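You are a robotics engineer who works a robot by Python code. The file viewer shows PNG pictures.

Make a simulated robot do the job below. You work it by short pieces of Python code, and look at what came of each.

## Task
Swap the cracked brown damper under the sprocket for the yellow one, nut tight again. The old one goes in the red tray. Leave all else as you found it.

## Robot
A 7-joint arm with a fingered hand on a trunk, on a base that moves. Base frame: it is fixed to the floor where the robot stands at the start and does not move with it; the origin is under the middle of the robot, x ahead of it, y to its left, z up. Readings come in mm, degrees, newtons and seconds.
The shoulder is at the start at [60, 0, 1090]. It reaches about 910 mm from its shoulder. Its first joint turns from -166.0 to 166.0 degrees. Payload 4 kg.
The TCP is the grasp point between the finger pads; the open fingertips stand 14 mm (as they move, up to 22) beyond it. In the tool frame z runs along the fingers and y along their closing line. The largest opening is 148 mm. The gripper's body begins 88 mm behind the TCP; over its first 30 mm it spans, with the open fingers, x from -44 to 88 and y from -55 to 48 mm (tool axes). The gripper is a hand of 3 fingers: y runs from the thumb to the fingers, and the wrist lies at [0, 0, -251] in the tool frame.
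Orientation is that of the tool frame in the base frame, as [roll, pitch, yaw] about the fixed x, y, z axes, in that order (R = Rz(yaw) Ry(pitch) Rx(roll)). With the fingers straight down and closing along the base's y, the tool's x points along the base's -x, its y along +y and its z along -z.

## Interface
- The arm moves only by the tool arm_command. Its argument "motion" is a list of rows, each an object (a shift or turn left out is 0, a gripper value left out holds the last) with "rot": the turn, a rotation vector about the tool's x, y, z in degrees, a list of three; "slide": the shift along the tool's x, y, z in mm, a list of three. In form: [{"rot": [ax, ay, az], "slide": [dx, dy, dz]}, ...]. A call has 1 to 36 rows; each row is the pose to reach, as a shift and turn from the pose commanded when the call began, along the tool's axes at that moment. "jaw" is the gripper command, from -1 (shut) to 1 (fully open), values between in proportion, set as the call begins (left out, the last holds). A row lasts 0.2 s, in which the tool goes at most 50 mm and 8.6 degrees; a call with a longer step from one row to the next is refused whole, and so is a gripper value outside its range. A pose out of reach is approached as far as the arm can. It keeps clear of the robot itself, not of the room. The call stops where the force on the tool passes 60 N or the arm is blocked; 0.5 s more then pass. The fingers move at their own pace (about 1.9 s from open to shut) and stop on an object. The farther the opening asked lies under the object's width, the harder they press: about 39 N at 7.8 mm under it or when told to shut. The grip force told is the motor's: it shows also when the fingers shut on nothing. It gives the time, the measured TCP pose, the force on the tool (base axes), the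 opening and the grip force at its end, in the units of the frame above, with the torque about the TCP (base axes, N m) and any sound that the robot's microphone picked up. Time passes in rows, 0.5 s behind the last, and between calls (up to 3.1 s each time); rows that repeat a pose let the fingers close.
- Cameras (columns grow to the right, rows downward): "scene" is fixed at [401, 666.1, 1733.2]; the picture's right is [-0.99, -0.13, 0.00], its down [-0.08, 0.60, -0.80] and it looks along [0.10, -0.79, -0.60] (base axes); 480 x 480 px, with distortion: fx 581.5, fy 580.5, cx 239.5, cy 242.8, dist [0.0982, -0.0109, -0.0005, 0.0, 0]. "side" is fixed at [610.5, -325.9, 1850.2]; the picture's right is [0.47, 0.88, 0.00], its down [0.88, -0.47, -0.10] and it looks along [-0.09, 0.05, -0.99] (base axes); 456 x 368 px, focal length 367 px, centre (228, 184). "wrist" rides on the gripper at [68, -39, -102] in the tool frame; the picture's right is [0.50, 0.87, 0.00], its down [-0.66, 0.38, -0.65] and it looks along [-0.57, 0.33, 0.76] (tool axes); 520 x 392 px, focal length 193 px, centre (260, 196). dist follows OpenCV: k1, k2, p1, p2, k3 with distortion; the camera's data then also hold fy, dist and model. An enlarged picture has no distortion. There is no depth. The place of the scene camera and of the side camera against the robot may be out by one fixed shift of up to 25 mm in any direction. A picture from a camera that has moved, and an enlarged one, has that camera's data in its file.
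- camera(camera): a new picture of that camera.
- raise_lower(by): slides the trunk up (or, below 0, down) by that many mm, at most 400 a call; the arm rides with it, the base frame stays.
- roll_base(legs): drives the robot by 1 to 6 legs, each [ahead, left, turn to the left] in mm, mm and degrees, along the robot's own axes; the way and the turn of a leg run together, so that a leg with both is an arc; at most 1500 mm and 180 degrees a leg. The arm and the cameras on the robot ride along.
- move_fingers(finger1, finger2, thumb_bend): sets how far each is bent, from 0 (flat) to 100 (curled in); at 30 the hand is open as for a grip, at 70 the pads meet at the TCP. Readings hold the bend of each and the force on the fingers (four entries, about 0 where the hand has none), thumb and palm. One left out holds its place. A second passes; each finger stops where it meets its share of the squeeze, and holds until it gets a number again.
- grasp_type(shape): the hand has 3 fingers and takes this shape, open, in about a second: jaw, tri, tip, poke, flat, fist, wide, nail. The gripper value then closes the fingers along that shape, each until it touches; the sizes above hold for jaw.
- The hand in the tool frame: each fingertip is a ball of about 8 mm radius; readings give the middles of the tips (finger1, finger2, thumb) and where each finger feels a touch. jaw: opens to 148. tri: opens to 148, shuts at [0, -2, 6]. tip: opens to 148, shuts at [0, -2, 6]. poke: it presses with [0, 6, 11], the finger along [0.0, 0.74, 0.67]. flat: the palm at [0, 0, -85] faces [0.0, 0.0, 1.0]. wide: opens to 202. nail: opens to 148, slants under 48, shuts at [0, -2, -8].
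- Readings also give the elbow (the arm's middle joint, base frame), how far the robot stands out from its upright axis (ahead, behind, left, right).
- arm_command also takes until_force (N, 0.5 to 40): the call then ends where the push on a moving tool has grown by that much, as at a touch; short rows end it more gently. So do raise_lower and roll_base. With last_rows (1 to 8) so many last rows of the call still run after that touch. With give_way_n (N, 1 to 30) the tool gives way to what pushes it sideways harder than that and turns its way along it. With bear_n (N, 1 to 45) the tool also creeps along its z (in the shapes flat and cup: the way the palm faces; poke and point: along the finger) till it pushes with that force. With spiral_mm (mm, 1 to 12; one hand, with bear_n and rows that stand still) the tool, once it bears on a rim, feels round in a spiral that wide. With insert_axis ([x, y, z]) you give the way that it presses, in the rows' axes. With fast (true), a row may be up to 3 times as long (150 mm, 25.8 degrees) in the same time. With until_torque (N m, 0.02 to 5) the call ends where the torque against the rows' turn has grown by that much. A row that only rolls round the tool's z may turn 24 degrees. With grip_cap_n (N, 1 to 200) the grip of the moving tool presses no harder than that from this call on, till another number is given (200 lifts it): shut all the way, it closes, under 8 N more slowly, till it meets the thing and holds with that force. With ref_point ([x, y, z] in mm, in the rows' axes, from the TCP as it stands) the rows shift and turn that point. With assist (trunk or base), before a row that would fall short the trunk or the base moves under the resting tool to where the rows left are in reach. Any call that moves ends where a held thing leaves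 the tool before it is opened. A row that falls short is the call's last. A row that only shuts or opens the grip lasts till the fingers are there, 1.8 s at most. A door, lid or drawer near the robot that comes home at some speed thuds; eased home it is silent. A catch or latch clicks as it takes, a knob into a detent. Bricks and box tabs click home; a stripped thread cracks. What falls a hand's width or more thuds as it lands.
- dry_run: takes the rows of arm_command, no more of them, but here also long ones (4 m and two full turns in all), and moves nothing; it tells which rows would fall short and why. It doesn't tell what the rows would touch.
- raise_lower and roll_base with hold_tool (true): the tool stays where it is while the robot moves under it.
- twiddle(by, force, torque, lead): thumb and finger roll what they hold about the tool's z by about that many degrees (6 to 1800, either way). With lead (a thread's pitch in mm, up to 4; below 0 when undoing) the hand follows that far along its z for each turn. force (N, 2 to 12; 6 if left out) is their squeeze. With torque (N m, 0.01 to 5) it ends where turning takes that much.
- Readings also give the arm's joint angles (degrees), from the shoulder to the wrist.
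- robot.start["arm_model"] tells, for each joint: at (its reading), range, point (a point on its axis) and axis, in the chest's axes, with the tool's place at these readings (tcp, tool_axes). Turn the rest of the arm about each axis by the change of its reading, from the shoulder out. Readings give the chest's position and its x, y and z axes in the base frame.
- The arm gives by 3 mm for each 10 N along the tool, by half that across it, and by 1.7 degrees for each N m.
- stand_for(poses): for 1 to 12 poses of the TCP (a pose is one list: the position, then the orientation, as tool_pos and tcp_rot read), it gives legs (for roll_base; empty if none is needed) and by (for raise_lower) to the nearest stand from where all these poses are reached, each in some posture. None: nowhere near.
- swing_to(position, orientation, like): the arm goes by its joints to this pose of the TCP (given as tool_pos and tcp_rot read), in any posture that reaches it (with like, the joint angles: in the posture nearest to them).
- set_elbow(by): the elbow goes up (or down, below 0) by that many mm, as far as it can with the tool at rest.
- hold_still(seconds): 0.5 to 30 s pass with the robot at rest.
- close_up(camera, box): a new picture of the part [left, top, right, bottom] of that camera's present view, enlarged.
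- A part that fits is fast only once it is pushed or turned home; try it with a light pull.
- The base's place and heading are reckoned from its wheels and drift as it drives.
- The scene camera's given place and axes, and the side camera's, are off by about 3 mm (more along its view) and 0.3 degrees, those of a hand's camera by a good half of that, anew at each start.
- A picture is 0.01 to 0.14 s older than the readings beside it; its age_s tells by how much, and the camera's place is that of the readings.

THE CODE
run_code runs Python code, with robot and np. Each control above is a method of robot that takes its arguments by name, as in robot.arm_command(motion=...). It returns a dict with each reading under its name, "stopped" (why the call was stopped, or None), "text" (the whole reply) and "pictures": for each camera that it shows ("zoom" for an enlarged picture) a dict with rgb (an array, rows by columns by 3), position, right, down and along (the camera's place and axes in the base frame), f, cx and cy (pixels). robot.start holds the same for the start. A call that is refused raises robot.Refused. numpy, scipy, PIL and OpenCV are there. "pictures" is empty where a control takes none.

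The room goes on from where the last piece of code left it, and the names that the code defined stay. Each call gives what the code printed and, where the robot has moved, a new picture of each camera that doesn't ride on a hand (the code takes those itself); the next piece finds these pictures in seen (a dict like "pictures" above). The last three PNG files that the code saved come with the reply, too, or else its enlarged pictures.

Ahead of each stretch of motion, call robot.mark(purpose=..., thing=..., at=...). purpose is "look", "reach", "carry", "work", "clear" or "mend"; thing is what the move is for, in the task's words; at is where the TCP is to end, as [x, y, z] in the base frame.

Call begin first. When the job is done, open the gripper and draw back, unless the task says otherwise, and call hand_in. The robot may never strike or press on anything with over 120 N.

Request:
begin()

```text
The code runs in /workdir/runs/start0.
time: 0.0
tool_pos: [154.0, -346.6, 1100.8]
tcp_rot: [179.9, 0.0, -180.0]
ft_force: [0.0, -0.3, -0.4]
wrist_torque: [0.02, 0.02, -0.01]
grip_width: 148.1
gripper_force: 0.0
shape: jaw
bend: [30.0, 30.0, 30.0]
finger forces: [0.0, 0.0, 0.1, 0.0, 0.0, 0.1]
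fingertips: [[70.6, 41.3, 5.8], [-71.2, 41.2, 6.1], [0.8, -81.7, 5.3]]
joint angles: [-27.9, -28.4, -81.2, 108.6, -28.7, 77.8, -135.5]
elbow: [-60.0, -106.1, 1389.2]
trunk travel left (down, up): [-525.0, 65.0]
robot x, y, heading: [-1.1, -1.2, -0.4]
stands out: [261.0, 285.0, 314.0, 438.0]
chest position: [0.7, -0.2, 1089.7]
chest axes: [[1.0, 0.0, 0.0001], [0.0, 1.0, 0.0], [-0.0001, 0.0, 1.0]]
at 0 s; pictures: scene, side
```

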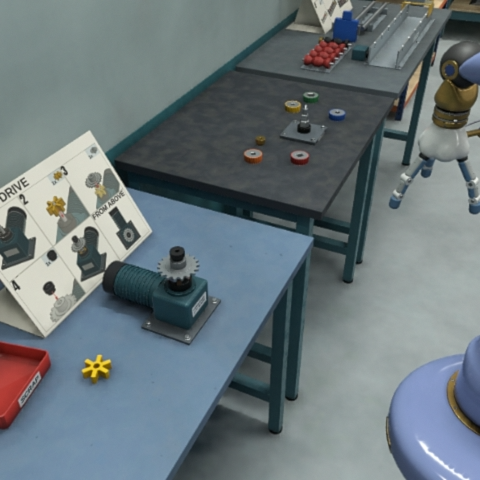

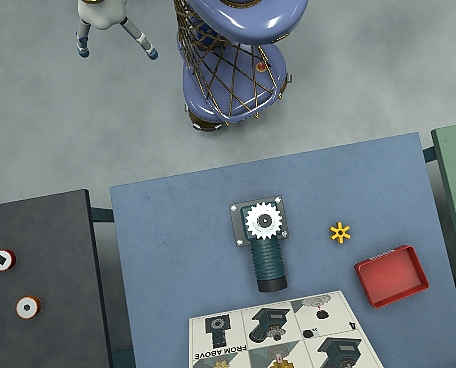

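```python
import numpy as np, cv2
from PIL import Image
print(robot.start.keys())
print(robot.start['arm_model'])
for k,p in robot.start['pictures'].items():
    print(k,{a:b for a,b in p.items() if a!='rgb'})
def zoom(cam,box,name):
    r=robot.close_up(camera=cam,box=box)
    p=r['pictures']['zoom']
    Image.fromarray(p['rgb']).save(name)
    print(name,p['rgb'].shape,{a:b for a,b in p.items() if a!='rgb'})
    return p
z1=zoom('scene',[0,120,170,340],'z1.png')
z2=zoom('scene',[130,235,230,345],'z2.png')
z3=zoom('side',[220,185,300,265],'z3.png')
```

```text
dict_keys(['stopped', 'text', 'time', 'tool_pos', 'tcp_rot', 'ft_force', 'wrist_torque', 'grip_width', 'gripper_force', 'shape', 'bend', 'finger forces', 'fingertips', 'joint angles', 'elbow', 'trunk travel left (down, up)', 'robot x, y, heading', 'stands out', 'chest position', 'chest axes', 'pictures', 'arm_model'])
{'at': [-27.9, -28.4, -81.15, 108.61, -28.75, 77.79, -135.45], 'range': [[-164.0, 164.0], [-84.0, 118.0], [-147.0, 147.0], [2.0, 147.0], [-164.0, 164.0], [-115.0, 115.0], [-172.0, 172.0]], 'point': [[60.1, 0.0, -161.7], [60.1, 0.0, 0.2], [17.6, -22.5, 89.0], [-60.2, -104.5, 299.0], [3.0, -193.7, 308.4], [153.8, -346.9, 261.9], [153.8, -346.9, 191.9]], 'axis': [[-0.0001, 0.0, -1.0], [-0.4679, 0.8838, 0.0], [-0.4203, -0.2225, 0.8797], [0.6962, 0.5426, 0.4699], [0.6856, -0.6966, -0.2114], [0.7127, 0.7015, -0.0002], [-0.0001, -0.0002, -1.0]], 'slides': [False, False, False, False, False, False, False], 'tcp': [153.8, -346.9, 11.2], 'tool_axes': [[-1.0, 0.0, 0.0001], [0.0, 1.0, -0.0002], [-0.0001, -0.0002, -1.0]]}
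scene {'position': array([ 401. ,  666.1, 1733.2]), 'right': array([-0.9919, -0.1268,  0.    ]), 'down': array([-0.0762,  0.5961, -0.7992]), 'along': array([ 0.1014, -0.7928, -0.601 ]), 'f': 581.5, 'cx': 239.5, 'cy': 242.8, 'fy': 580.5, 'dist': array([ 0.0982, -0.0109, -0.0005,  0.    ,  0.    ]), 'model': 'radial', 'age_s': 0.115}
wrist {'position': array([  86.9, -386.9, 1204.1]), 'right': array([-4.992e-01,  8.665e-01,  3.000e-04]), 'down': array([0.6563, 0.3779, 0.653 ]), 'along': array([ 0.5657,  0.3262, -0.7574]), 'f': 192.7, 'cx': 260.0, 'cy': 196.0, 'age_s': 0.111}
side {'position': array([ 610.5, -325.9, 1850.2]), 'right': array([0.4686, 0.8834, 0.    ]), 'down': array([ 0.8787, -0.4662, -0.1023]), 'along': array([-0.0904,  0.048 , -0.9948]), 'f': 367.3, 'cx': 228.0, 'cy': 184.0, 'age_s': 0.119}
z1.png (480, 480, 3) {'position': array([ 401. ,  666.1, 1733.2]), 'right': array([-0.9919, -0.1268,  0.    ]), 'down': array([-0.0762,  0.5961, -0.7992]), 'along': array([ 0.1014, -0.7928, -0.601 ]), 'f': 1272.7, 'cx': 526.1, 'cy': 267.5, 'age_s': 0.115}
z2.png (480, 480, 3) {'position': array([ 401. ,  666.1, 1733.2]), 'right': array([-0.9919, -0.1268,  0.    ]), 'down': array([-0.0762,  0.5961, -0.7992]), 'along': array([ 0.1014, -0.7928, -0.601 ]), 'f': 2538.9, 'cx': 498.8, 'cy': 34.2, 'age_s': 0.115}
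z3.png (368, 456, 3) {'position': array([ 610.5, -325.9, 1850.2]), 'right': array([0.4686, 0.8834, 0.    ]), 'down': array([ 0.8787, -0.4662, -0.1023]), 'along': array([-0.0904,  0.048 , -0.9948]), 'f': 1689.4, 'cx': 80.8, 'cy': -4.6, 'age_s': 0.119}
at 0 s; pictures: z1.png, z2.png, z3.png
```

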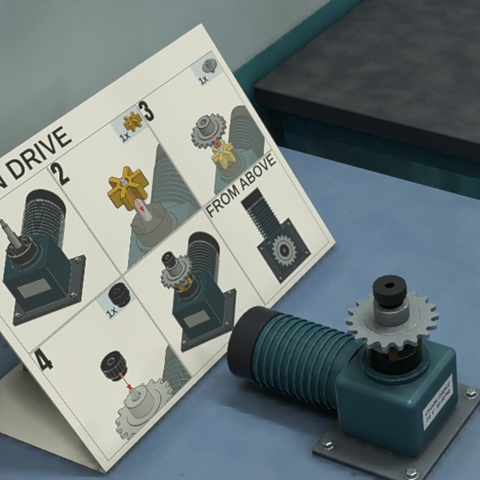

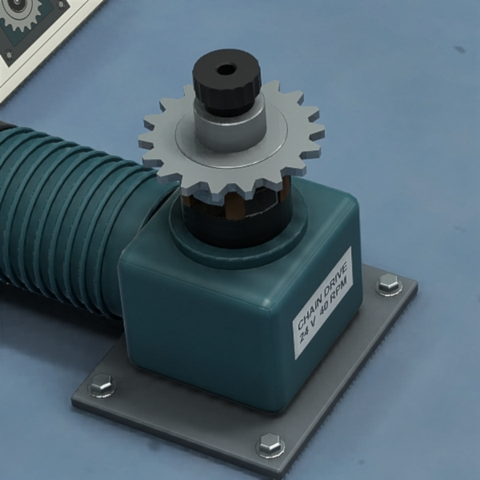

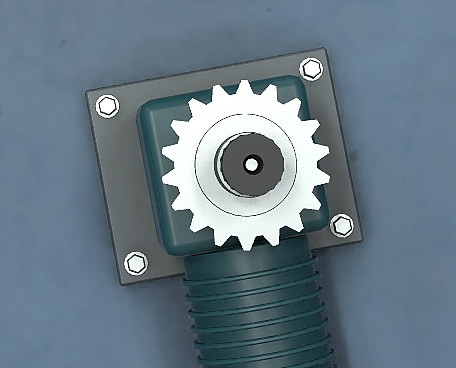

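```python
z4=zoom('scene',[30,160,90,235],'z4.png')
z5=zoom('scene',[75,140,155,255],'z5.png')
z6=zoom('scene',[10,230,110,330],'z6.png')
```

```text
z4.png (480, 480, 3) {'position': array([ 401. ,  666.1, 1733.2]), 'right': array([-0.9919, -0.1268,  0.    ]), 'down': array([-0.0762,  0.5961, -0.7992]), 'along': array([ 0.1014, -0.7928, -0.601 ]), 'f': 3745.6, 'cx': 1383.9, 'cy': 529.4, 'age_s': 0.115}
z5.png (480, 480, 3) {'position': array([ 401. ,  666.1, 1733.2]), 'right': array([-0.9919, -0.1268,  0.    ]), 'down': array([-0.0762,  0.5961, -0.7992]), 'along': array([ 0.1014, -0.7928, -0.601 ]), 'f': 2435.9, 'cx': 757.8, 'cy': 428.9, 'age_s': 0.115}
z6.png (480, 480, 3) {'position': array([ 401. ,  666.1, 1733.2]), 'right': array([-0.9919, -0.1268,  0.    ]), 'down': array([-0.0762,  0.5961, -0.7992]), 'along': array([ 0.1014, -0.7928, -0.601 ]), 'f': 2804.6, 'cx': 1095.6, 'cy': 61.3, 'age_s': 0.115}
at 0 s; pictures: z4.png, z5.png, z6.png
```

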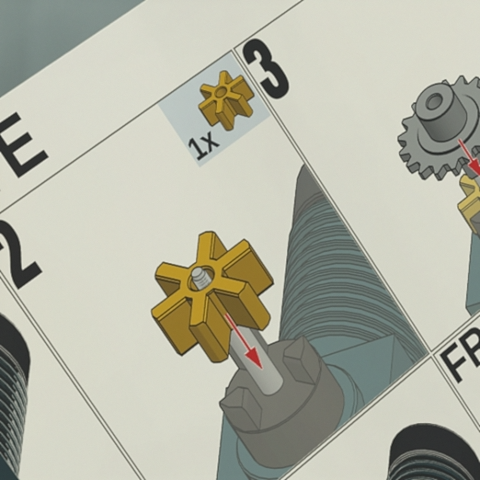

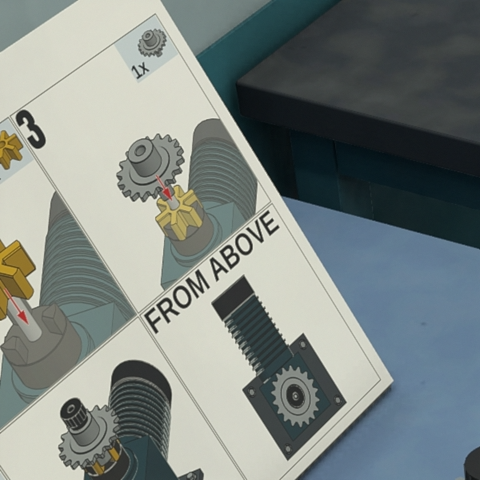

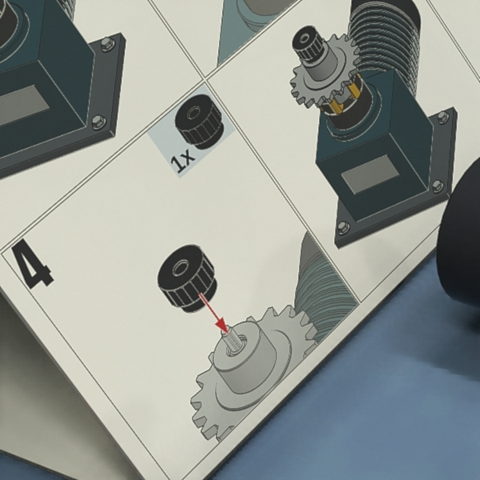

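```python
z7=zoom('scene',[150,240,210,300],'z7.png')
z8=zoom('scene',[67,338,127,398],'z8.png')
z9=zoom('side',[315,212,365,252],'z9.png')
```

```text
z7.png (480, 480, 3) {'position': array([ 401. ,  666.1, 1733.2]), 'right': array([-0.9919, -0.1268,  0.    ]), 'down': array([-0.0762,  0.5961, -0.7992]), 'along': array([ 0.1014, -0.7928, -0.601 ]), 'f': 4650.7, 'cx': 714.8, 'cy': 22.3, 'age_s': 0.115}
z8.png (480, 480, 3) {'position': array([ 401. ,  666.1, 1733.2]), 'right': array([-0.9919, -0.1268,  0.    ]), 'down': array([-0.0762,  0.5961, -0.7992]), 'along': array([ 0.1014, -0.7928, -0.601 ]), 'f': 4688.2, 'cx': 1376.9, 'cy': -761.1, 'age_s': 0.115}
z9.png (368, 456, 3) {'position': array([ 610.5, -325.9, 1850.2]), 'right': array([0.4686, 0.8834, 0.    ]), 'down': array([ 0.8787, -0.4662, -0.1023]), 'along': array([-0.0904,  0.048 , -0.9948]), 'f': 3349.4, 'cx': -793.4, 'cy': -253.8, 'age_s': 0.119}
at 0 s; pictures: z7.png, z8.png, z9.png
```

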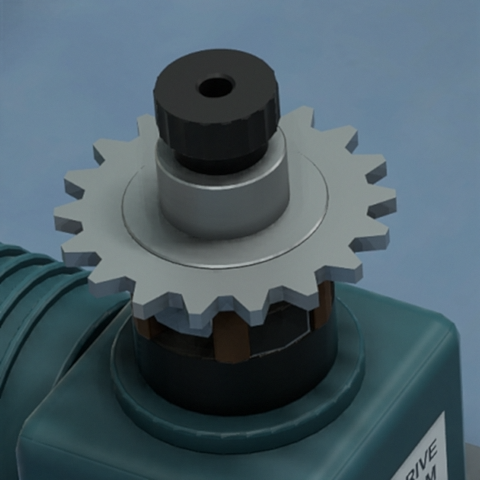

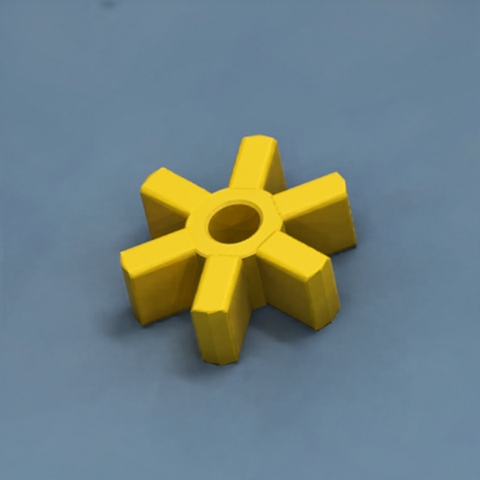

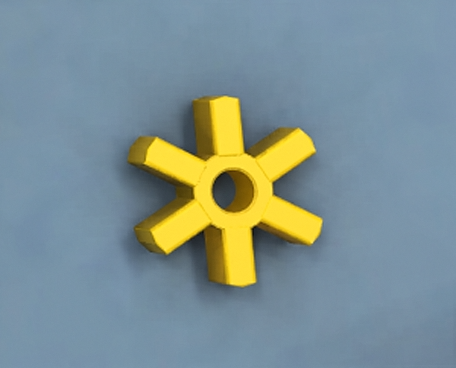

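```python
from scipy.spatial.transform import Rotation as Rot
np.set_printoptions(precision=2,suppress=True,linewidth=160)
def ray(p,u,v):
    fx=p['f']; fy=p.get('fy',fx)
    x=(u-p['cx'])/fx; y=(v-p['cy'])/fy
    if 'dist' in p and p['dist'] is not None:
        K=np.array([[fx,0,p['cx']],[0,fy,p['cy']],[0,0,1]])
        x,y=cv2.undistortPoints(np.array([[[u,v]]],float),K,np.array(p['dist'],float))[0,0]
    d=np.array(p['along'])+x*np.array(p['right'])+y*np.array(p['down'])
    return np.array(p['position'],float),d/np.linalg.norm(d)
def tri(*obs):
    A=np.zeros((3,3));b=np.zeros(3);L=[]
    for p,u,v in obs:
        o,d=ray(p,u,v);M=np.eye(3)-np.outer(d,d);A+=M;b+=M@o;L.append((o,M))
    X=np.linalg.solve(A,b)
    return X,[round(float(np.linalg.norm(M@(X-o))),2) for o,M in L]
def onz(p,u,v,z):
    o,d=ray(p,u,v);return o+d*(z-o[2])/d[2]
def proj(p,X):
    X=np.array(X,float)-p['position']
    x=X@p['right'];y=X@p['down'];z=X@p['along']
    x=x/z;y=y/z
    if 'dist' in p and p['dist'] is not None:
        k1,k2,p1,p2,k3=p['dist'];r2=x*x+y*y;k=1+k1*r2+k2*r2*r2
        x,y=x*k+2*p1*x*y+p2*(r2+2*x*x),y*k+p1*(r2+2*y*y)+2*p2*x*y
    return np.stack([p['cx']+p['f']*x,p['cy']+p.get('fy',p['f'])*y],-1)
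print('nut top',tri((z7,215.5,85.5),(z3,253,164)))
print('yellow top',tri((z8,234,220),(z9,234.5,190)))
print('bolts',tri((z2,389,280),(z3,106,105)),tri((z2,270,441),(z3,312,68)),tri((z2,101,380),(z3,342,225)))
S0=robot.start['pictures']['scene'];D0=robot.start['pictures']['side']
print('table corner',tri((S0,313,238),(D0,110,186)))
z10=zoom('side',[50,0,180,90],'z10.png')
z11=zoom('scene',[380,100,480,230],'z11.png')
Image.fromarray(robot.start['pictures']['wrist']['rgb']).save('w0.png')
```

```text
nut top (array([ 647.46, -249.28, 1006.75]), [0.87, 0.87])
yellow top (array([779.31, -69.71, 845.96]), [0.34, 0.34])
bolts (array([ 582.62, -294.93,  839.39]), [1.25, 1.25]) (array([ 621.15, -175.4 ,  838.53]), [1.01, 1.01]) (array([ 711.68, -204.57,  839.69]), [0.48, 0.48])
table corner (array([ 367.01, -570.65,  829.29]), [1.26, 1.26])
z10.png (368, 456, 3) {'position': array([ 610.5, -325.9, 1850.2]), 'right': array([0.47, 0.88, 0.  ]), 'down': array([ 0.88, -0.47, -0.1 ]), 'along': array([-0.09,  0.05, -0.99]), 'f': 1288.2, 'cx': 624.4, 'cy': 645.4, 'age_s': 0.119}
z11.png (480, 480, 3) {'position': array([ 401. ,  666.1, 1733.2]), 'right': array([-0.99, -0.13,  0.  ]), 'down': array([-0.08,  0.6 , -0.8 ]), 'along': array([ 0.1 , -0.79, -0.6 ]), 'f': 2167.6, 'cx': -416.2, 'cy': 526.8, 'age_s': 0.115}
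at 0 s; pictures: z10.png, z11.png, w0.png
```

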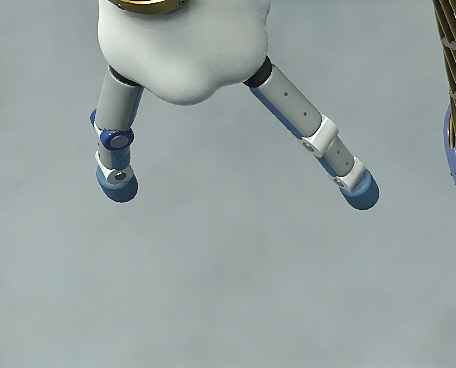

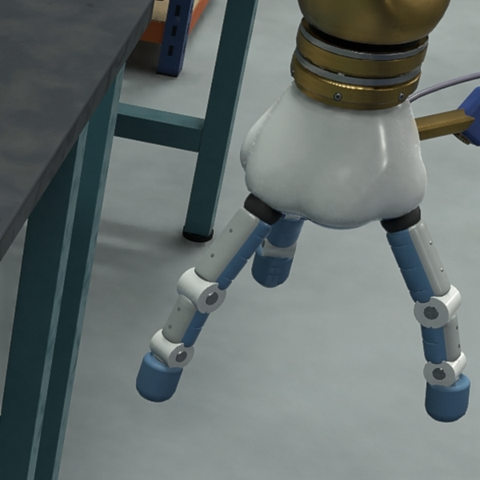

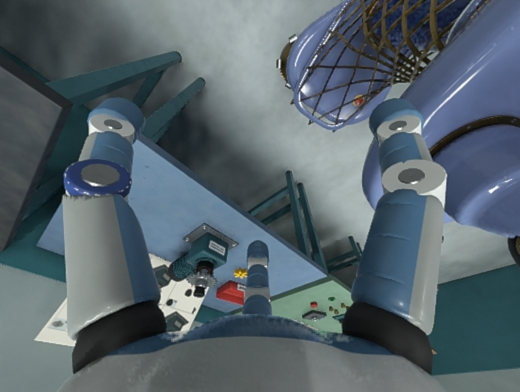

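```python
def Rm(rpy): return Rot.from_euler('xyz',rpy,degrees=True).as_matrix()
def tips(r):
    return np.array(r['tool_pos'])+np.array(r['fingertips'])@Rm(r['tcp_rot']).T
T=tips(robot.start);print(T)
print(proj(z10,T));print(proj(z11,T))
print(proj(S0,T),proj(D0,T))
za=zoom('side',[70,35,100,65],'za.png')
zb=zoom('side',[138,38,168,68],'zb.png')
zc=zoom('scene',[380,160,440,220],'zc.png')
zd=zoom('scene',[440,180,480,220],'zd.png')
for z in (za,zb,zc,zd): print(proj(z,T))
```

```text
[[  83.4  -305.29 1095.07]
 [ 225.2  -305.39 1094.77]
 [ 153.2  -428.29 1095.36]]
[[255.91   8.38]
 [358.63 202.25]
 [125.8  192.4 ]]
[[430.79 440.1 ]
 [151.54 420.95]
 [263.8  308.03]]
[[470.11 219.19]
 [392.87 214.23]
 [423.86 183.56]] [[122.93   2.37]
 [152.22  57.64]
 [ 85.84  54.84]]
za.png (368, 456, 3) {'position': array([ 610.5, -325.9, 1850.2]), 'right': array([0.47, 0.88, 0.  ]), 'down': array([ 0.88, -0.47, -0.1 ]), 'along': array([-0.09,  0.05, -0.99]), 'f': 4505.1, 'cx': 1982.1, 'cy': 1827.7, 'age_s': 0.119}
zb.png (368, 456, 3) {'position': array([ 610.5, -325.9, 1850.2]), 'right': array([0.47, 0.88, 0.  ]), 'down': array([ 0.88, -0.47, -0.1 ]), 'along': array([-0.09,  0.05, -0.99]), 'f': 4505.1, 'cx': 1148.0, 'cy': 1790.9, 'age_s': 0.119}
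zc.png (480, 480, 3) {'position': array([ 401. ,  666.1, 1733.2]), 'right': array([-0.99, -0.13,  0.  ]), 'down': array([-0.08,  0.6 , -0.8 ]), 'along': array([ 0.1 , -0.79, -0.6 ]), 'f': 4669.4, 'cx': -1115.8, 'cy': 660.7, 'age_s': 0.115}
zd.png (480, 480, 3) {'position': array([ 401. ,  666.1, 1733.2]), 'right': array([-0.99, -0.13,  0.  ]), 'down': array([-0.08,  0.6 , -0.8 ]), 'along': array([ 0.1 , -0.79, -0.6 ]), 'f': 7037.1, 'cx': -2390.4, 'cy': 751.4, 'age_s': 0.115}
[[ 693.43 -400.07]
 [1052.64  277.9 ]
 [ 238.39  243.45]]
[[-140.67 -436.87]
 [ 218.54  241.1 ]
 [-595.71  206.65]]
[[708.77 473.94]
 [107.22 432.68]
 [349.04 189.44]]
[[ 359.36  469.94]
 [-547.23  407.76]
 [-182.79   41.17]]
at 0 s; pictures: zb.png, zc.png, zd.png
```

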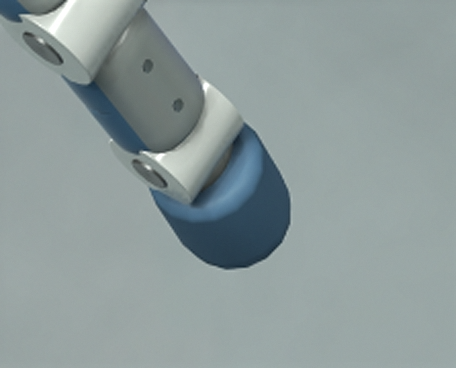

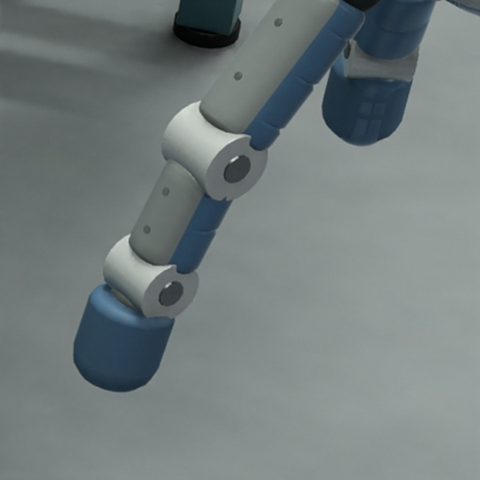

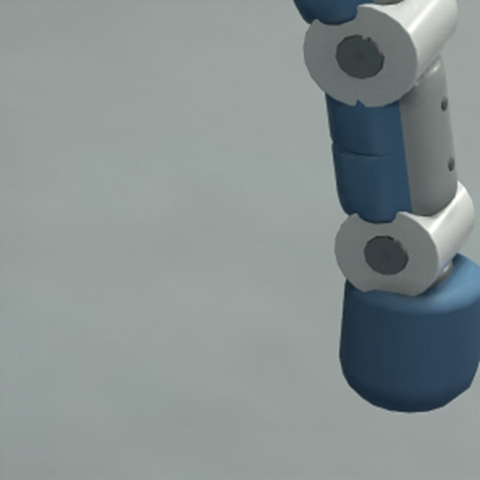

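```python
a,e=tri((zc,116,352),(zb,236,218));print(a,e,T[1]-a)
a,e=tri((zc,363,106),(z10,118,185));print(a,e,T[2]-a)
o,d=ray(zd,410,355);v=T[0]-o;print(v-d*(v@d))
W0=robot.start['pictures']['wrist']
zw=zoom('wrist',[170,215,260,305],'zw.png')
```

```text
[ 230.7  -301.95 1118.18] [3.81, 3.81] [ -5.5   -3.44 -23.41]
[ 157.22 -427.77 1118.71] [3.36, 3.36] [ -4.02  -0.52 -23.35]
[  5.48   8.75 -16.65]
zw.png (392, 520, 3) {'position': array([  86.9, -386.9, 1204.1]), 'right': array([-0.5 ,  0.87,  0.  ]), 'down': array([0.66, 0.38, 0.65]), 'along': array([ 0.57,  0.33, -0.76]), 'f': 839.1, 'cx': 456.0, 'cy': -82.8, 'age_s': 0.111}
at 0 s; pictures: zw.png
```

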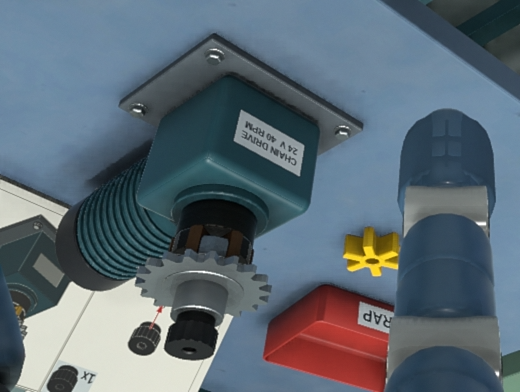

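```python
def shifted(p,s):
    q=dict(p);q['position']=np.array(p['position'])+s;return q
for s in ([0,0,0],[-4,-2,-22],[-4,0,-18]):
    s=np.array(s)
    print(s,tri((shifted(z7,s),215.5,85.5),(shifted(z3,s),253,164),(zw,189,350)),tri((shifted(z8,s),234,220),(shifted(z9,s),234.5,190),(zw,373,262)))
N=np.array([647.46,-249.28,1006.75])
print('scale z7',np.dot(N-z7['position'],z7['along'])/z7['f'],'z3',np.dot(N-z3['position'],z3['along'])/z3['f'])
# heights along the axis in z7
for z in range(1010,920,-5): print(z,proj(z7,[N[0],N[1],z]),proj(z3,[N[0],N[1],z]))
Y=np.array([779.31,-69.71,845.96])
print('scale z8',np.dot(Y-z8['position'],z8['along'])/z8['f'],'z9',np.dot(Y-z9['position'],z9['along'])/z9['f'])
ze=zoom('side',[240,198,290,242],'ze.png')
zf=zoom('side',[345,235,440,315],'zf.png')
zg=zoom('scene',[0,330,110,440],'zg.png')
```

```text
[0 0 0] (array([ 648.05, -255.41,  990.82]), [8.88, 7.8, 8.56]) (array([781.66, -74.2 , 829.03]), [7.74, 8.64, 8.56])
[ -4  -2 -22] (array([ 644.33, -254.42,  982.97]), [1.09, 3.47, 3.71]) (array([776.72, -74.27, 821.96]), [0.97, 3.18, 3.71])
[ -4   0 -18] (array([ 644.5 , -253.7 ,  984.25]), [1.04, 4.99, 4.51]) (array([777.25, -73.27, 823.02]), [0.52, 4.86, 4.61])
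scale z7 0.25529506482895054 z3 0.49686316798863506
1010 [211.05  75.44] [252.55 162.51]
1005 [212.32  90.94] [251.53 162.55]
1000 [213.59 106.37] [250.53 162.58]
995 [214.85 121.72] [249.53 162.62]
990 [216.11 136.99] [248.55 162.66]
985 [217.35 152.18] [247.59 162.7 ]
980 [218.6 167.3] [246.63 162.73]
975 [219.83 182.34] [245.68 162.77]
970 [221.06 197.31] [244.74 162.81]
965 [222.29 212.21] [243.82 162.84]
960 [223.5  227.03] [242.9  162.88]
955 [224.72 241.78] [242.   162.91]
950 [225.92 256.45] [241.1  162.95]
945 [227.12 271.06] [240.22 162.98]
940 [228.32 285.59] [239.34 163.02]
935 [229.5  300.05] [238.48 163.05]
930 [230.69 314.44] [237.62 163.08]
925 [231.86 328.76] [236.77 163.11]
scale z8 0.24635084723347983 z9 0.29738300829999403
ze.png (368, 456, 3) {'position': array([ 610.5, -325.9, 1850.2]), 'right': array([0.47, 0.88, 0.  ]), 'down': array([ 0.88, -0.47, -0.1 ]), 'along': array([-0.09,  0.05, -0.99]), 'f': 3071.7, 'cx': -81.5, 'cy': -117.1, 'age_s': 0.119}
zf.png (368, 456, 3) {'position': array([ 610.5, -325.9, 1850.2]), 'right': array([0.47, 0.88, 0.  ]), 'down': array([ 0.88, -0.47, -0.1 ]), 'along': array([-0.09,  0.05, -0.99]), 'f': 1689.4, 'cx': -528.7, 'cy': -234.6, 'age_s': 0.119}
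zg.png (480, 480, 3) {'position': array([ 401. ,  666.1, 1733.2]), 'right': array([-0.99, -0.13,  0.  ]), 'down': array([-0.08,  0.6 , -0.8 ]), 'along': array([ 0.1 , -0.79, -0.6 ]), 'f': 2567.0, 'cx': 1040.9, 'cy': -379.3, 'age_s': 0.115}
at 0 s; pictures: ze.png, zf.png, zg.png
```

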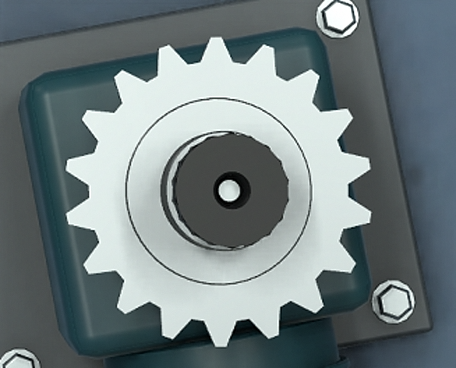

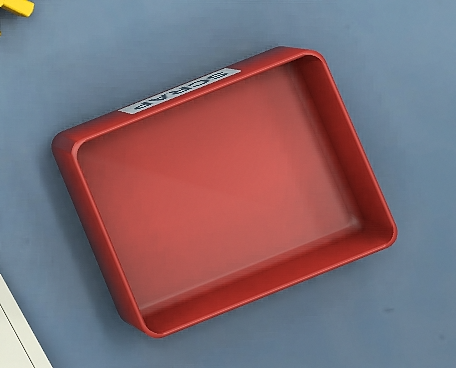

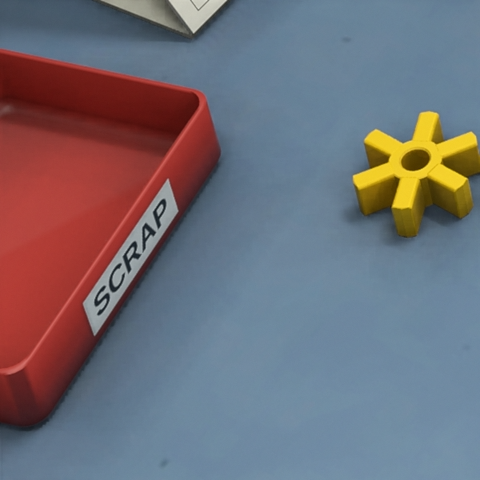

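```python
SH=np.array([-3.5,-4,-22.5])
print('tray corner rim',tri((zg,203,95),(zf,152,334)))
print('tray corner rim2',tri((zg,18,372),(zf,76,146)))
for u,v in [(76,146),(318,52),(397,240),(152,336)]: print('rim',onz(zf,u,v,866)+SH)
for u,v in [(110,186),(417,132),(455,330)]: print('table',onz(D0,u,v,828)+SH)
print('card',tri((S0,152,232),(D0,190,318))[0]+SH,tri((S0,45,336),(D0,340,290))[0]+SH)
for z in (846,836,828,826): print(z,proj(z8,[Y[0],Y[1],z]))
def down(yaw): return [180,0,yaw]
P=[[644,-254,985]+down(180),[644,-254,1060]+down(180),[644,-254,930]+down(180),[777,-74,820]+down(180),[900,-10,830]+down(180),[900,-10,900]+down(180),[650,-70,830]+down(180)]
print(robot.stand_for(poses=P)['text'])
zh=zoom('scene',[0,175,60,275],'zh.png')
zi=zoom('side',[190,300,380,368],'zi.png')
```

```text
tray corner rim (array([940.23, -97.78, 852.34]), [49.44, 49.44])
tray corner rim2 (array([945.99, -26.65, 717.68]), [29.5, 29.5])
rim [873.19 -79.29 843.5 ]
rim [892.42  70.39 843.5 ]
rim [1004.34   55.77  843.5 ]
rim [984.86 -94.23 843.5 ]
table [ 364.47 -574.67  805.5 ]
table [634.45 262.96 805.5 ]
table [1148.46   73.52  805.5 ]
card [ 784.41 -540.06  812.77] [ 911.34 -148.38  812.08]
846 [232.39 219.66]
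836 [238.32 246.86]
828 [243.01 268.42]
826 [244.18 273.78]
legs: [[300.0, 0.0, 0.0]]
by: 0.0
zh.png (480, 480, 3) {'position': array([ 401. ,  666.1, 1733.2]), 'right': array([-0.99, -0.13,  0.  ]), 'down': array([-0.08,  0.6 , -0.8 ]), 'along': array([ 0.1 , -0.79, -0.6 ]), 'f': 2816.0, 'cx': 1164.0, 'cy': 325.1, 'age_s': 0.115}
zi.png (368, 456, 3) {'position': array([ 610.5, -325.9, 1850.2]), 'right': array([0.47, 0.88, 0.  ]), 'down': array([ 0.88, -0.47, -0.1 ]), 'along': array([-0.09,  0.05, -0.99]), 'f': 881.4, 'cx': 91.2, 'cy': -73.6, 'age_s': 0.119}
at 0 s; pictures: scene, side, zh.png, zi.png
```

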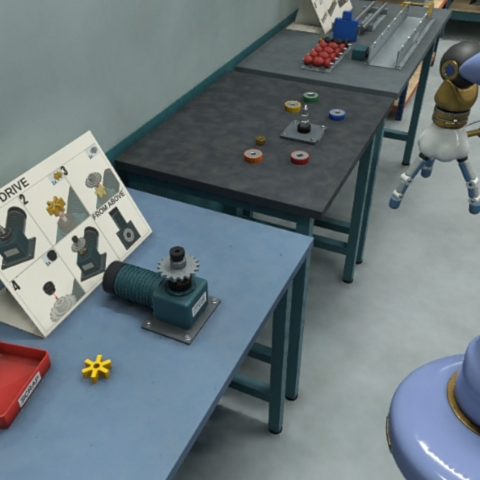

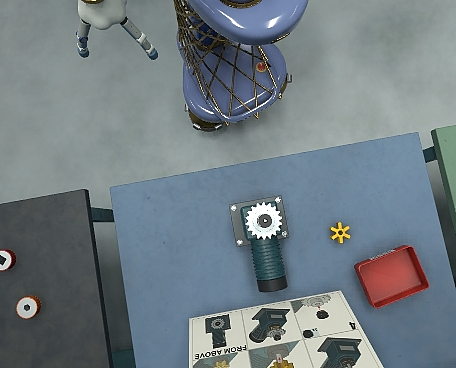

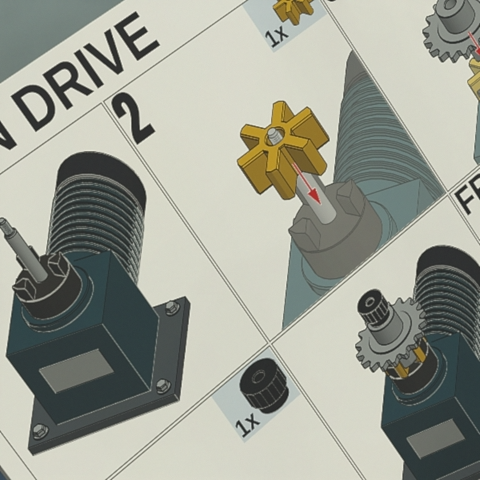

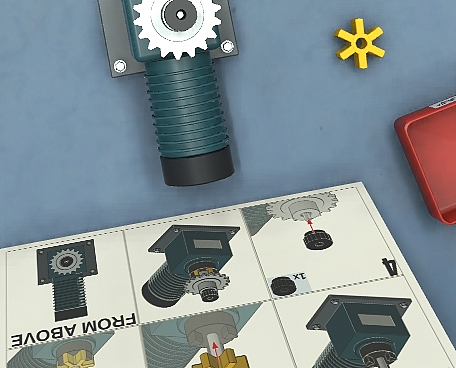

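```python
print('tray corner rim',tri((zg,203,95),(zf,76,146)))
print('tray corner rim2',tri((zg,18,372),(zf,318,52)))
from PIL import ImageDraw
zj=zoom('side',[150,0,330,145],'zj.png')
im=Image.fromarray(zj['rgb']).resize((912,736));dr=ImageDraw.Draw(im)
th=np.linspace(0,2*np.pi,80)
for z,rad,c in [(800,150,'red'),(800,260,'yellow'),(100,260,'lime'),(950,200,'cyan')]:
    P=np.stack([rad*np.cos(th),rad*np.sin(th),0*th+z],1)-SH
    dr.line([tuple(q) for q in proj(zj,P)*2],fill=c)
im.save('zj.png')
```

```text
tray corner rim (array([876.4 , -75.6 , 867.28]), [0.06, 0.06])
tray corner rim2 (array([895.73,  74.93, 863.95]), [0.78, 0.78])
zj.png (368, 456, 3) {'position': array([ 610.5, -325.9, 1850.2]), 'right': array([0.47, 0.88, 0.  ]), 'down': array([ 0.88, -0.47, -0.1 ]), 'along': array([-0.09,  0.05, -0.99]), 'f': 930.4, 'cx': 197.6, 'cy': 466.1, 'age_s': 0.119}
at 0 s; pictures: zj.png
```

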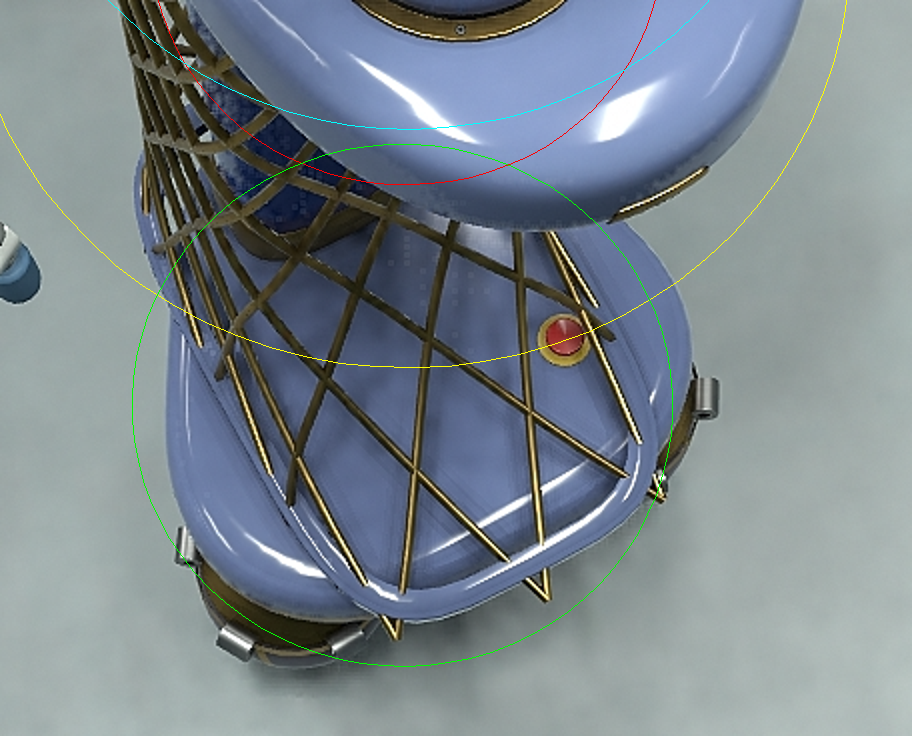

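```python
def show(r,keys=('time','stopped','tool_pos','tcp_rot','ft_force','wrist_torque','grip_width','gripper_force','bend','finger forces','fingertips','joint angles')):
    print(' | '.join(f"{k}: {r.get(k)}" for k in keys))
robot.mark(purpose='reach',thing='nut on the sprocket',at=[414,-266,1100])
last=robot.roll_base(legs=[[260,80,0]])
print(last['text'])
```

```text
time: 2.5
tool_pos: [407.8, -267.8, 1100.8]
tcp_rot: [180.0, -0.1, 179.6]
ft_force: [-0.2, 0.0, 0.2]
wrist_torque: [0.03, 0.0, 0.0]
grip_width: 148.1
gripper_force: 0.1
shape: jaw
bend: [30.0, 30.0, 30.0]
finger forces: [0.0, 0.1, 0.0, 0.0, 0.1, 0.1]
fingertips: [[70.6, 41.3, 5.8], [-71.2, 41.2, 6.1], [0.8, -81.7, 5.3]]
joint angles: [-27.9, -28.4, -81.2, 108.6, -28.8, 77.8, -135.5]
elbow: [195.6, -25.0, 1391.4]
trunk travel left (down, up): [-525.0, 65.0]
robot x, y, heading: [255.6, 77.6, -0.5]
stands out: [261.0, 343.0, 315.0, 438.0]
chest position: [256.3, 80.4, 1090.9]
chest axes: [[1.0, -0.0071, -0.0002], [0.0071, 1.0, -0.0001], [0.0002, 0.0001, 1.0]]
at 2 s; pictures: scene, side
```

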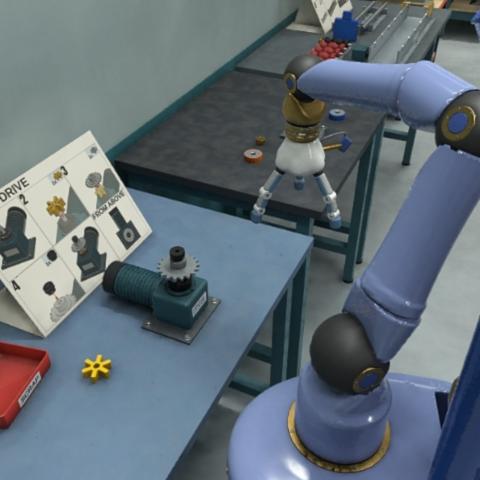

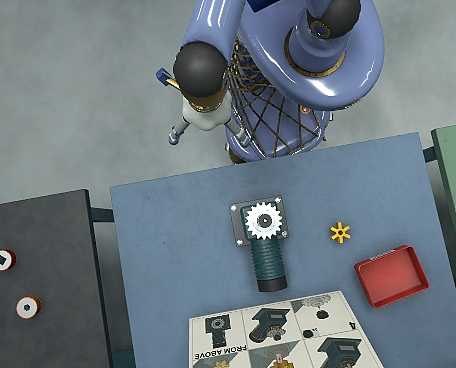

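```python
from scipy.spatial.transform import Slerp
def pose(r): return np.array(r['tool_pos'],float),Rm(r['tcp_rot'])
def rows_to(p0,R0,pts):
    out=[]
    for p,R in pts:
        out.append({'rot':[round(float(x),3) for x in Rot.from_matrix(R0.T@R).as_rotvec(degrees=True)],'slide':[round(float(x),3) for x in R0.T@(np.array(p)-p0)]})
    return out
def Rd(yaw): return Rm([180,0,yaw])
p0,R0=pose(last)
pts=[([644,-254,1040],Rd(107)),([644,-254,930],Rd(107)),([644,-254,1030],Rd(107)),([650,-80,900],Rd(107)),([650,-80,820],Rd(107)),([777,-74,820],Rd(107)),([777,-74,920],Rd(107)),([925,-12,900],Rd(107)),([925,-12,825],Rd(107))]
print(robot.dry_run(motion=rows_to(p0,R0,pts))['text'])
T=tips(last)
Sa=zoom('scene',[245,170,345,240],'a.png');Da=zoom('side',[160,110,260,160],'b.png')
print(proj(shifted(Sa,SH),T),proj(shifted(Da,SH),T))
W1=robot.camera(camera='wrist')['pictures']['wrist']
print(proj(W1,[644,-254,983]),proj(W1,[777,-74,822]))
Image.fromarray(W1['rgb']).save('w.png')
```

```text
every row is in reach
fingertips at the last pose, as now bent (base frame): [[945.0, 67.0, 820.0], [986.0, -68.0, 820.0], [848.0, -36.0, 820.0]]
a.png (480, 480, 3) {'position': array([ 401.1,  666.1, 1733.2]), 'right': array([-0.99, -0.13,  0.  ]), 'down': array([-0.08,  0.6 , -0.8 ]), 'along': array([ 0.1 , -0.79, -0.6 ]), 'f': 2802.4, 'cx': -26.7, 'cy': 422.1, 'age_s': 0.098}
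b.png (368, 456, 3) {'position': array([ 610.5, -325.9, 1850.2]), 'right': array([0.47, 0.88, 0.  ]), 'down': array([ 0.88, -0.47, -0.1 ]), 'along': array([-0.09,  0.05, -0.99]), 'f': 1674.7, 'cx': 310.1, 'cy': 407.4, 'age_s': 0.102}
[[425.28 335.9 ]
 [ 55.38 308.64]
 [258.94 154.4 ]] [[233.85 -57.2 ]
 [379.63 216.17]
 [ 60.1  200.28]]
[204.62 236.66] [256.21 235.4 ]
at 2 s; pictures: scene, side, a.png, b.png, w.png
```

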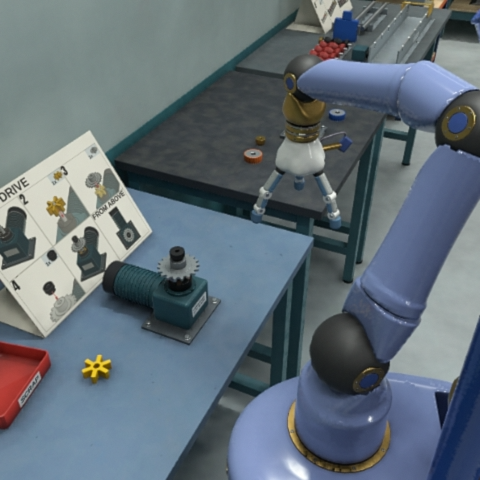

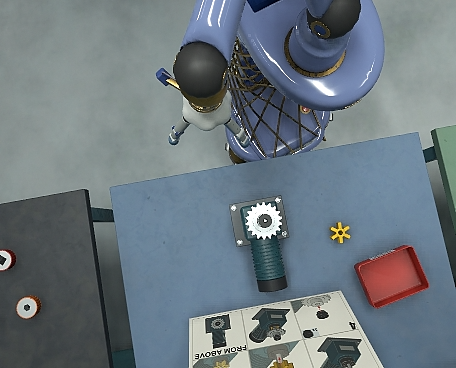

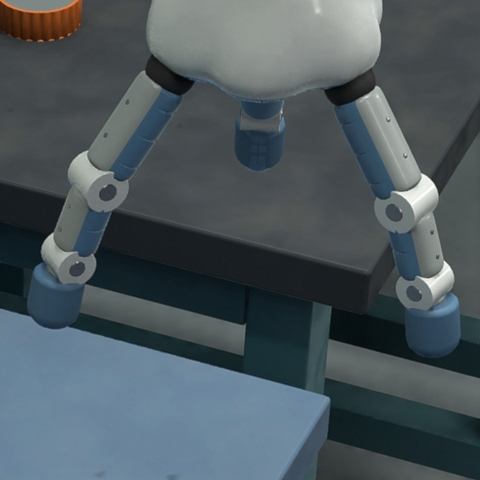

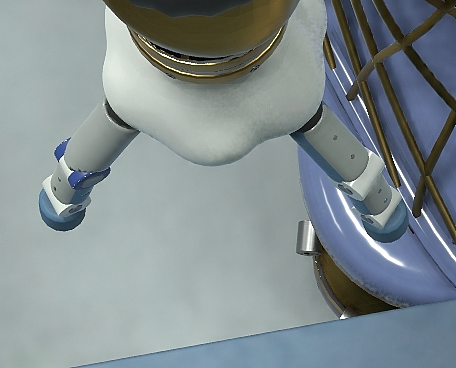

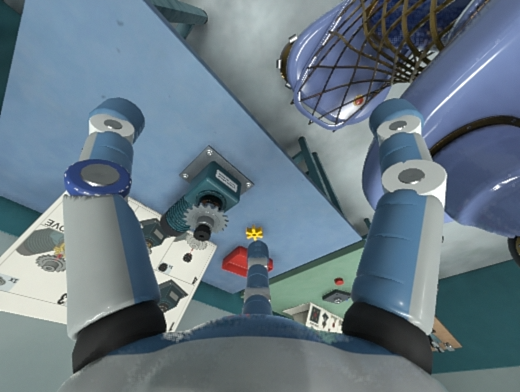

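```python
CMD={'p':pose(last)[0],'R':pose(last)[1]}
def ease(n):
    t=np.linspace(0,1,n+1)[1:]
    return 0.5*(t)+0.5*(3*t*t-2*t**3) if n<4 else 0.25*t+0.75*(3*t*t-2*t**3)
def path(p0,R0,way,R1,step=42,astep=7.5,blend=25,nmin=1):
    """smooth path through way points (corners rounded), turning from R0 to R1"""
    P=[np.array(p0,float)]+[np.array(w,float) for w in way]
    dense=[P[0]]
    for i in range(1,len(P)-1):
        a,b,c=P[i-1],P[i],P[i+1]
        r=min(blend,np.linalg.norm(b-a)/2,np.linalg.norm(c-b)/2)
        s=b+(a-b)/np.linalg.norm(a-b)*r;e=b+(c-b)/np.linalg.norm(c-b)*r
        for t in np.linspace(0,1,12): dense.append((1-t)**2*s+2*t*(1-t)*b+t*t*e)
    dense.append(P[-1]);dense=np.array(dense)
    L=np.r_[0,np.cumsum(np.linalg.norm(np.diff(dense,axis=0),axis=1))]
    rv=Rot.from_matrix(R0.T@R1).as_rotvec();ang=np.degrees(np.linalg.norm(rv))
    n=nmin
    while True:
        s=ease(n);ds=np.diff(np.r_[0,s]).max()
        if ds*L[-1]<=step and ds*ang<=astep: break
        n+=1
    return [(np.array([np.interp(x*L[-1],L,dense[:,k]) for k in range(3)]),R0@Rot.from_rotvec(rv*x).as_matrix()) for x in s]
def run(pts,**kw):
    global last
    p0,R0=CMD['p'],CMD['R']
    last=robot.arm_command(motion=rows_to(p0,R0,pts),**kw)
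    if last['stopped'] or 'bear_n' in kw or 'give_way_n' in kw: CMD['p'],CMD['R']=pose(last)
    else: CMD['p'],CMD['R']=np.array(pts[-1][0],float),pts[-1][1]
    show(last)
    return last
def go(way,yaw=None,step=42,astep=7.5,blend=25,nmin=1,**kw):
    R1=CMD['R'] if yaw is None else Rd(yaw)
    return run(path(CMD['p'],CMD['R'],way,R1,step,astep,blend,nmin),**kw)
def jw(w): return float(np.clip(2*w/148.0-1,-1,1))
robot.mark(purpose='reach',thing='nut on the sprocket',at=[644,-254,1030])
last=robot.grasp_type(shape='tip');show(last)
go([[600,-256,1085],[644,-254,1030]],yaw=107,blend=60,jaw=jw(56))
print(last['text'])
```

```text
time: 3.4 | stopped: None | tool_pos: [408.0, -268.9, 1101.2] | tcp_rot: [180.0, -0.1, 179.6] | ft_force: [-0.8, -0.3, -0.6] | wrist_torque: [0.06, -0.02, 0.0] | grip_width: 148.1 | gripper_force: 0.1 | bend: [30.0, 30.0, 30.0] | finger forces: [0.0, 0.0, 0.0, 0.0, 0.0, 0.0] | fingertips: [[70.6, 41.3, 5.8], [-71.2, 41.2, 6.1], [0.8, -81.7, 5.3]] | joint angles: [-27.9, -28.4, -81.2, 108.6, -28.8, 77.8, -135.5]
time: 6.5 | stopped: None | tool_pos: [644.8, -255.0, 1030.7] | tcp_rot: [-179.9, -0.2, 107.0] | ft_force: [0.4, -0.1, 0.3] | wrist_torque: [0.02, 0.02, -0.05] | grip_width: 55.2 | gripper_force: 0.1 | bend: [55.0, 55.0, 55.0] | finger forces: [0.1, 0.0, 0.1, 0.0, 0.0, 0.0] | fingertips: [[31.1, 18.0, 6.0], [-30.2, 17.7, 6.3], [0.2, -36.2, 6.0]] | joint angles: [-95.1, -32.3, -124.0, 93.2, -28.1, 70.1, -40.4]
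time: 6.5
tool_pos: [644.8, -255.0, 1030.7]
tcp_rot: [-179.9, -0.2, 107.0]
ft_force: [0.4, -0.1, 0.3]
wrist_torque: [0.02, 0.02, -0.05]
grip_width: 55.2
gripper_force: 0.1
shape: tip
bend: [55.0, 55.0, 55.0]
finger forces: [0.1, 0.0, 0.1, 0.0, 0.0, 0.0]
fingertips: [[31.1, 18.0, 6.0], [-30.2, 17.7, 6.3], [0.2, -36.2, 6.0]]
joint angles: [-95.1, -32.3, -124.0, 93.2, -28.1, 70.1, -40.4]
elbow: [361.8, -116.3, 1360.3]
joints allow a turn about the tool's z of: [220.0, -160.0]
trunk travel left (down, up): [-525.0, 65.0]
robot x, y, heading: [255.2, 77.5, -0.5]
stands out: [450.0, 343.0, 314.0, 388.0]
chest position: [258.4, 79.4, 1089.1]
chest axes: [[1.0, -0.0071, -0.0003], [0.0071, 1.0, 0.0002], [0.0003, -0.0002, 1.0]]
at 6 s; pictures: scene, side
```

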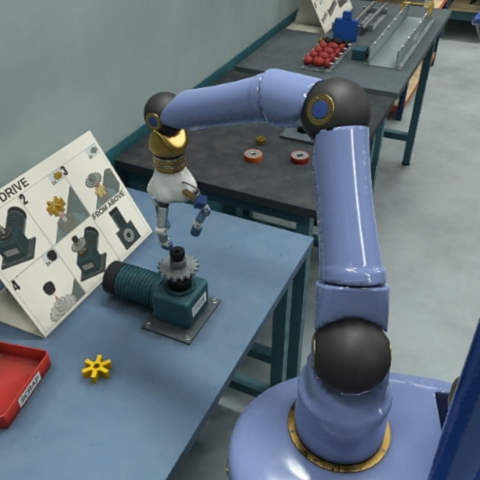

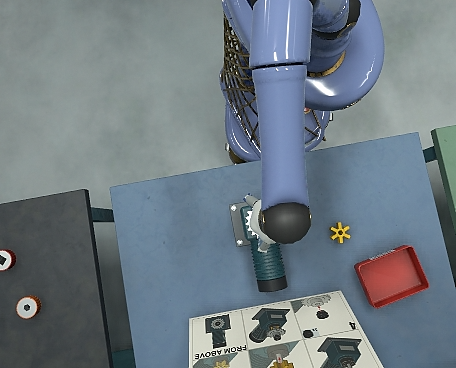

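```python
def wrist(name='w.png'):
    W=robot.camera(camera='wrist')['pictures']['wrist'];Image.fromarray(W['rgb']).save(name);return W
def zoomq(cam,box,name):
    p=robot.close_up(camera=cam,box=[float(b) for b in box])['pictures']['zoom'];Image.fromarray(p['rgb']).save(name);return p
def zat(cam,X,half,name,ref=None):
    if ref is None: ref=robot.camera(camera=cam)['pictures'][cam]
    q=ref if cam=='wrist' else shifted(ref,SH)
    u,v=proj(q,X);H,Wd=ref['rgb'].shape[:2];hv=half*H/Wd
    return zoomq(cam,[max(0,u-half),max(0,v-hv),min(Wd,u+half),min(H,v+hv)],name)
def circ(c,r,n=72):
    th=np.linspace(0,2*np.pi,n+1);return np.array(c,float)+np.stack([r*np.cos(th),r*np.sin(th),0*th],1)
def overlay(p,curves,name,k=2):
    im=Image.fromarray(p['rgb']);im=im.resize((im.width*k,im.height*k),Image.BICUBIC);dr=ImageDraw.Draw(im)
    for C,c in curves:
        q=(proj(p,C)+0.5)*k
        if q.ndim==1: dr.ellipse([q[0]-3,q[1]-3,q[0]+3,q[1]+3],outline=c)
        else: dr.line([tuple(x) for x in q],fill=c)
    im.save(name)
W2=wrist()
W2z=zat('wrist',[644,-254,970],55,'a.png',W2)
S2z=zat('scene',[644,-254,1000],40,'b.png')
overlay(W2z,[(circ([644,-254,983],16),'red'),(circ([644,-254,947],44),'red')],'a.png')
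overlay(shifted(S2z,SH),[(t,'lime') for t in tips(last)]+[(circ([644,-254,983],16),'red')],'b.png')
```

```text
at 6 s; pictures: w.png, a.png, b.png
```

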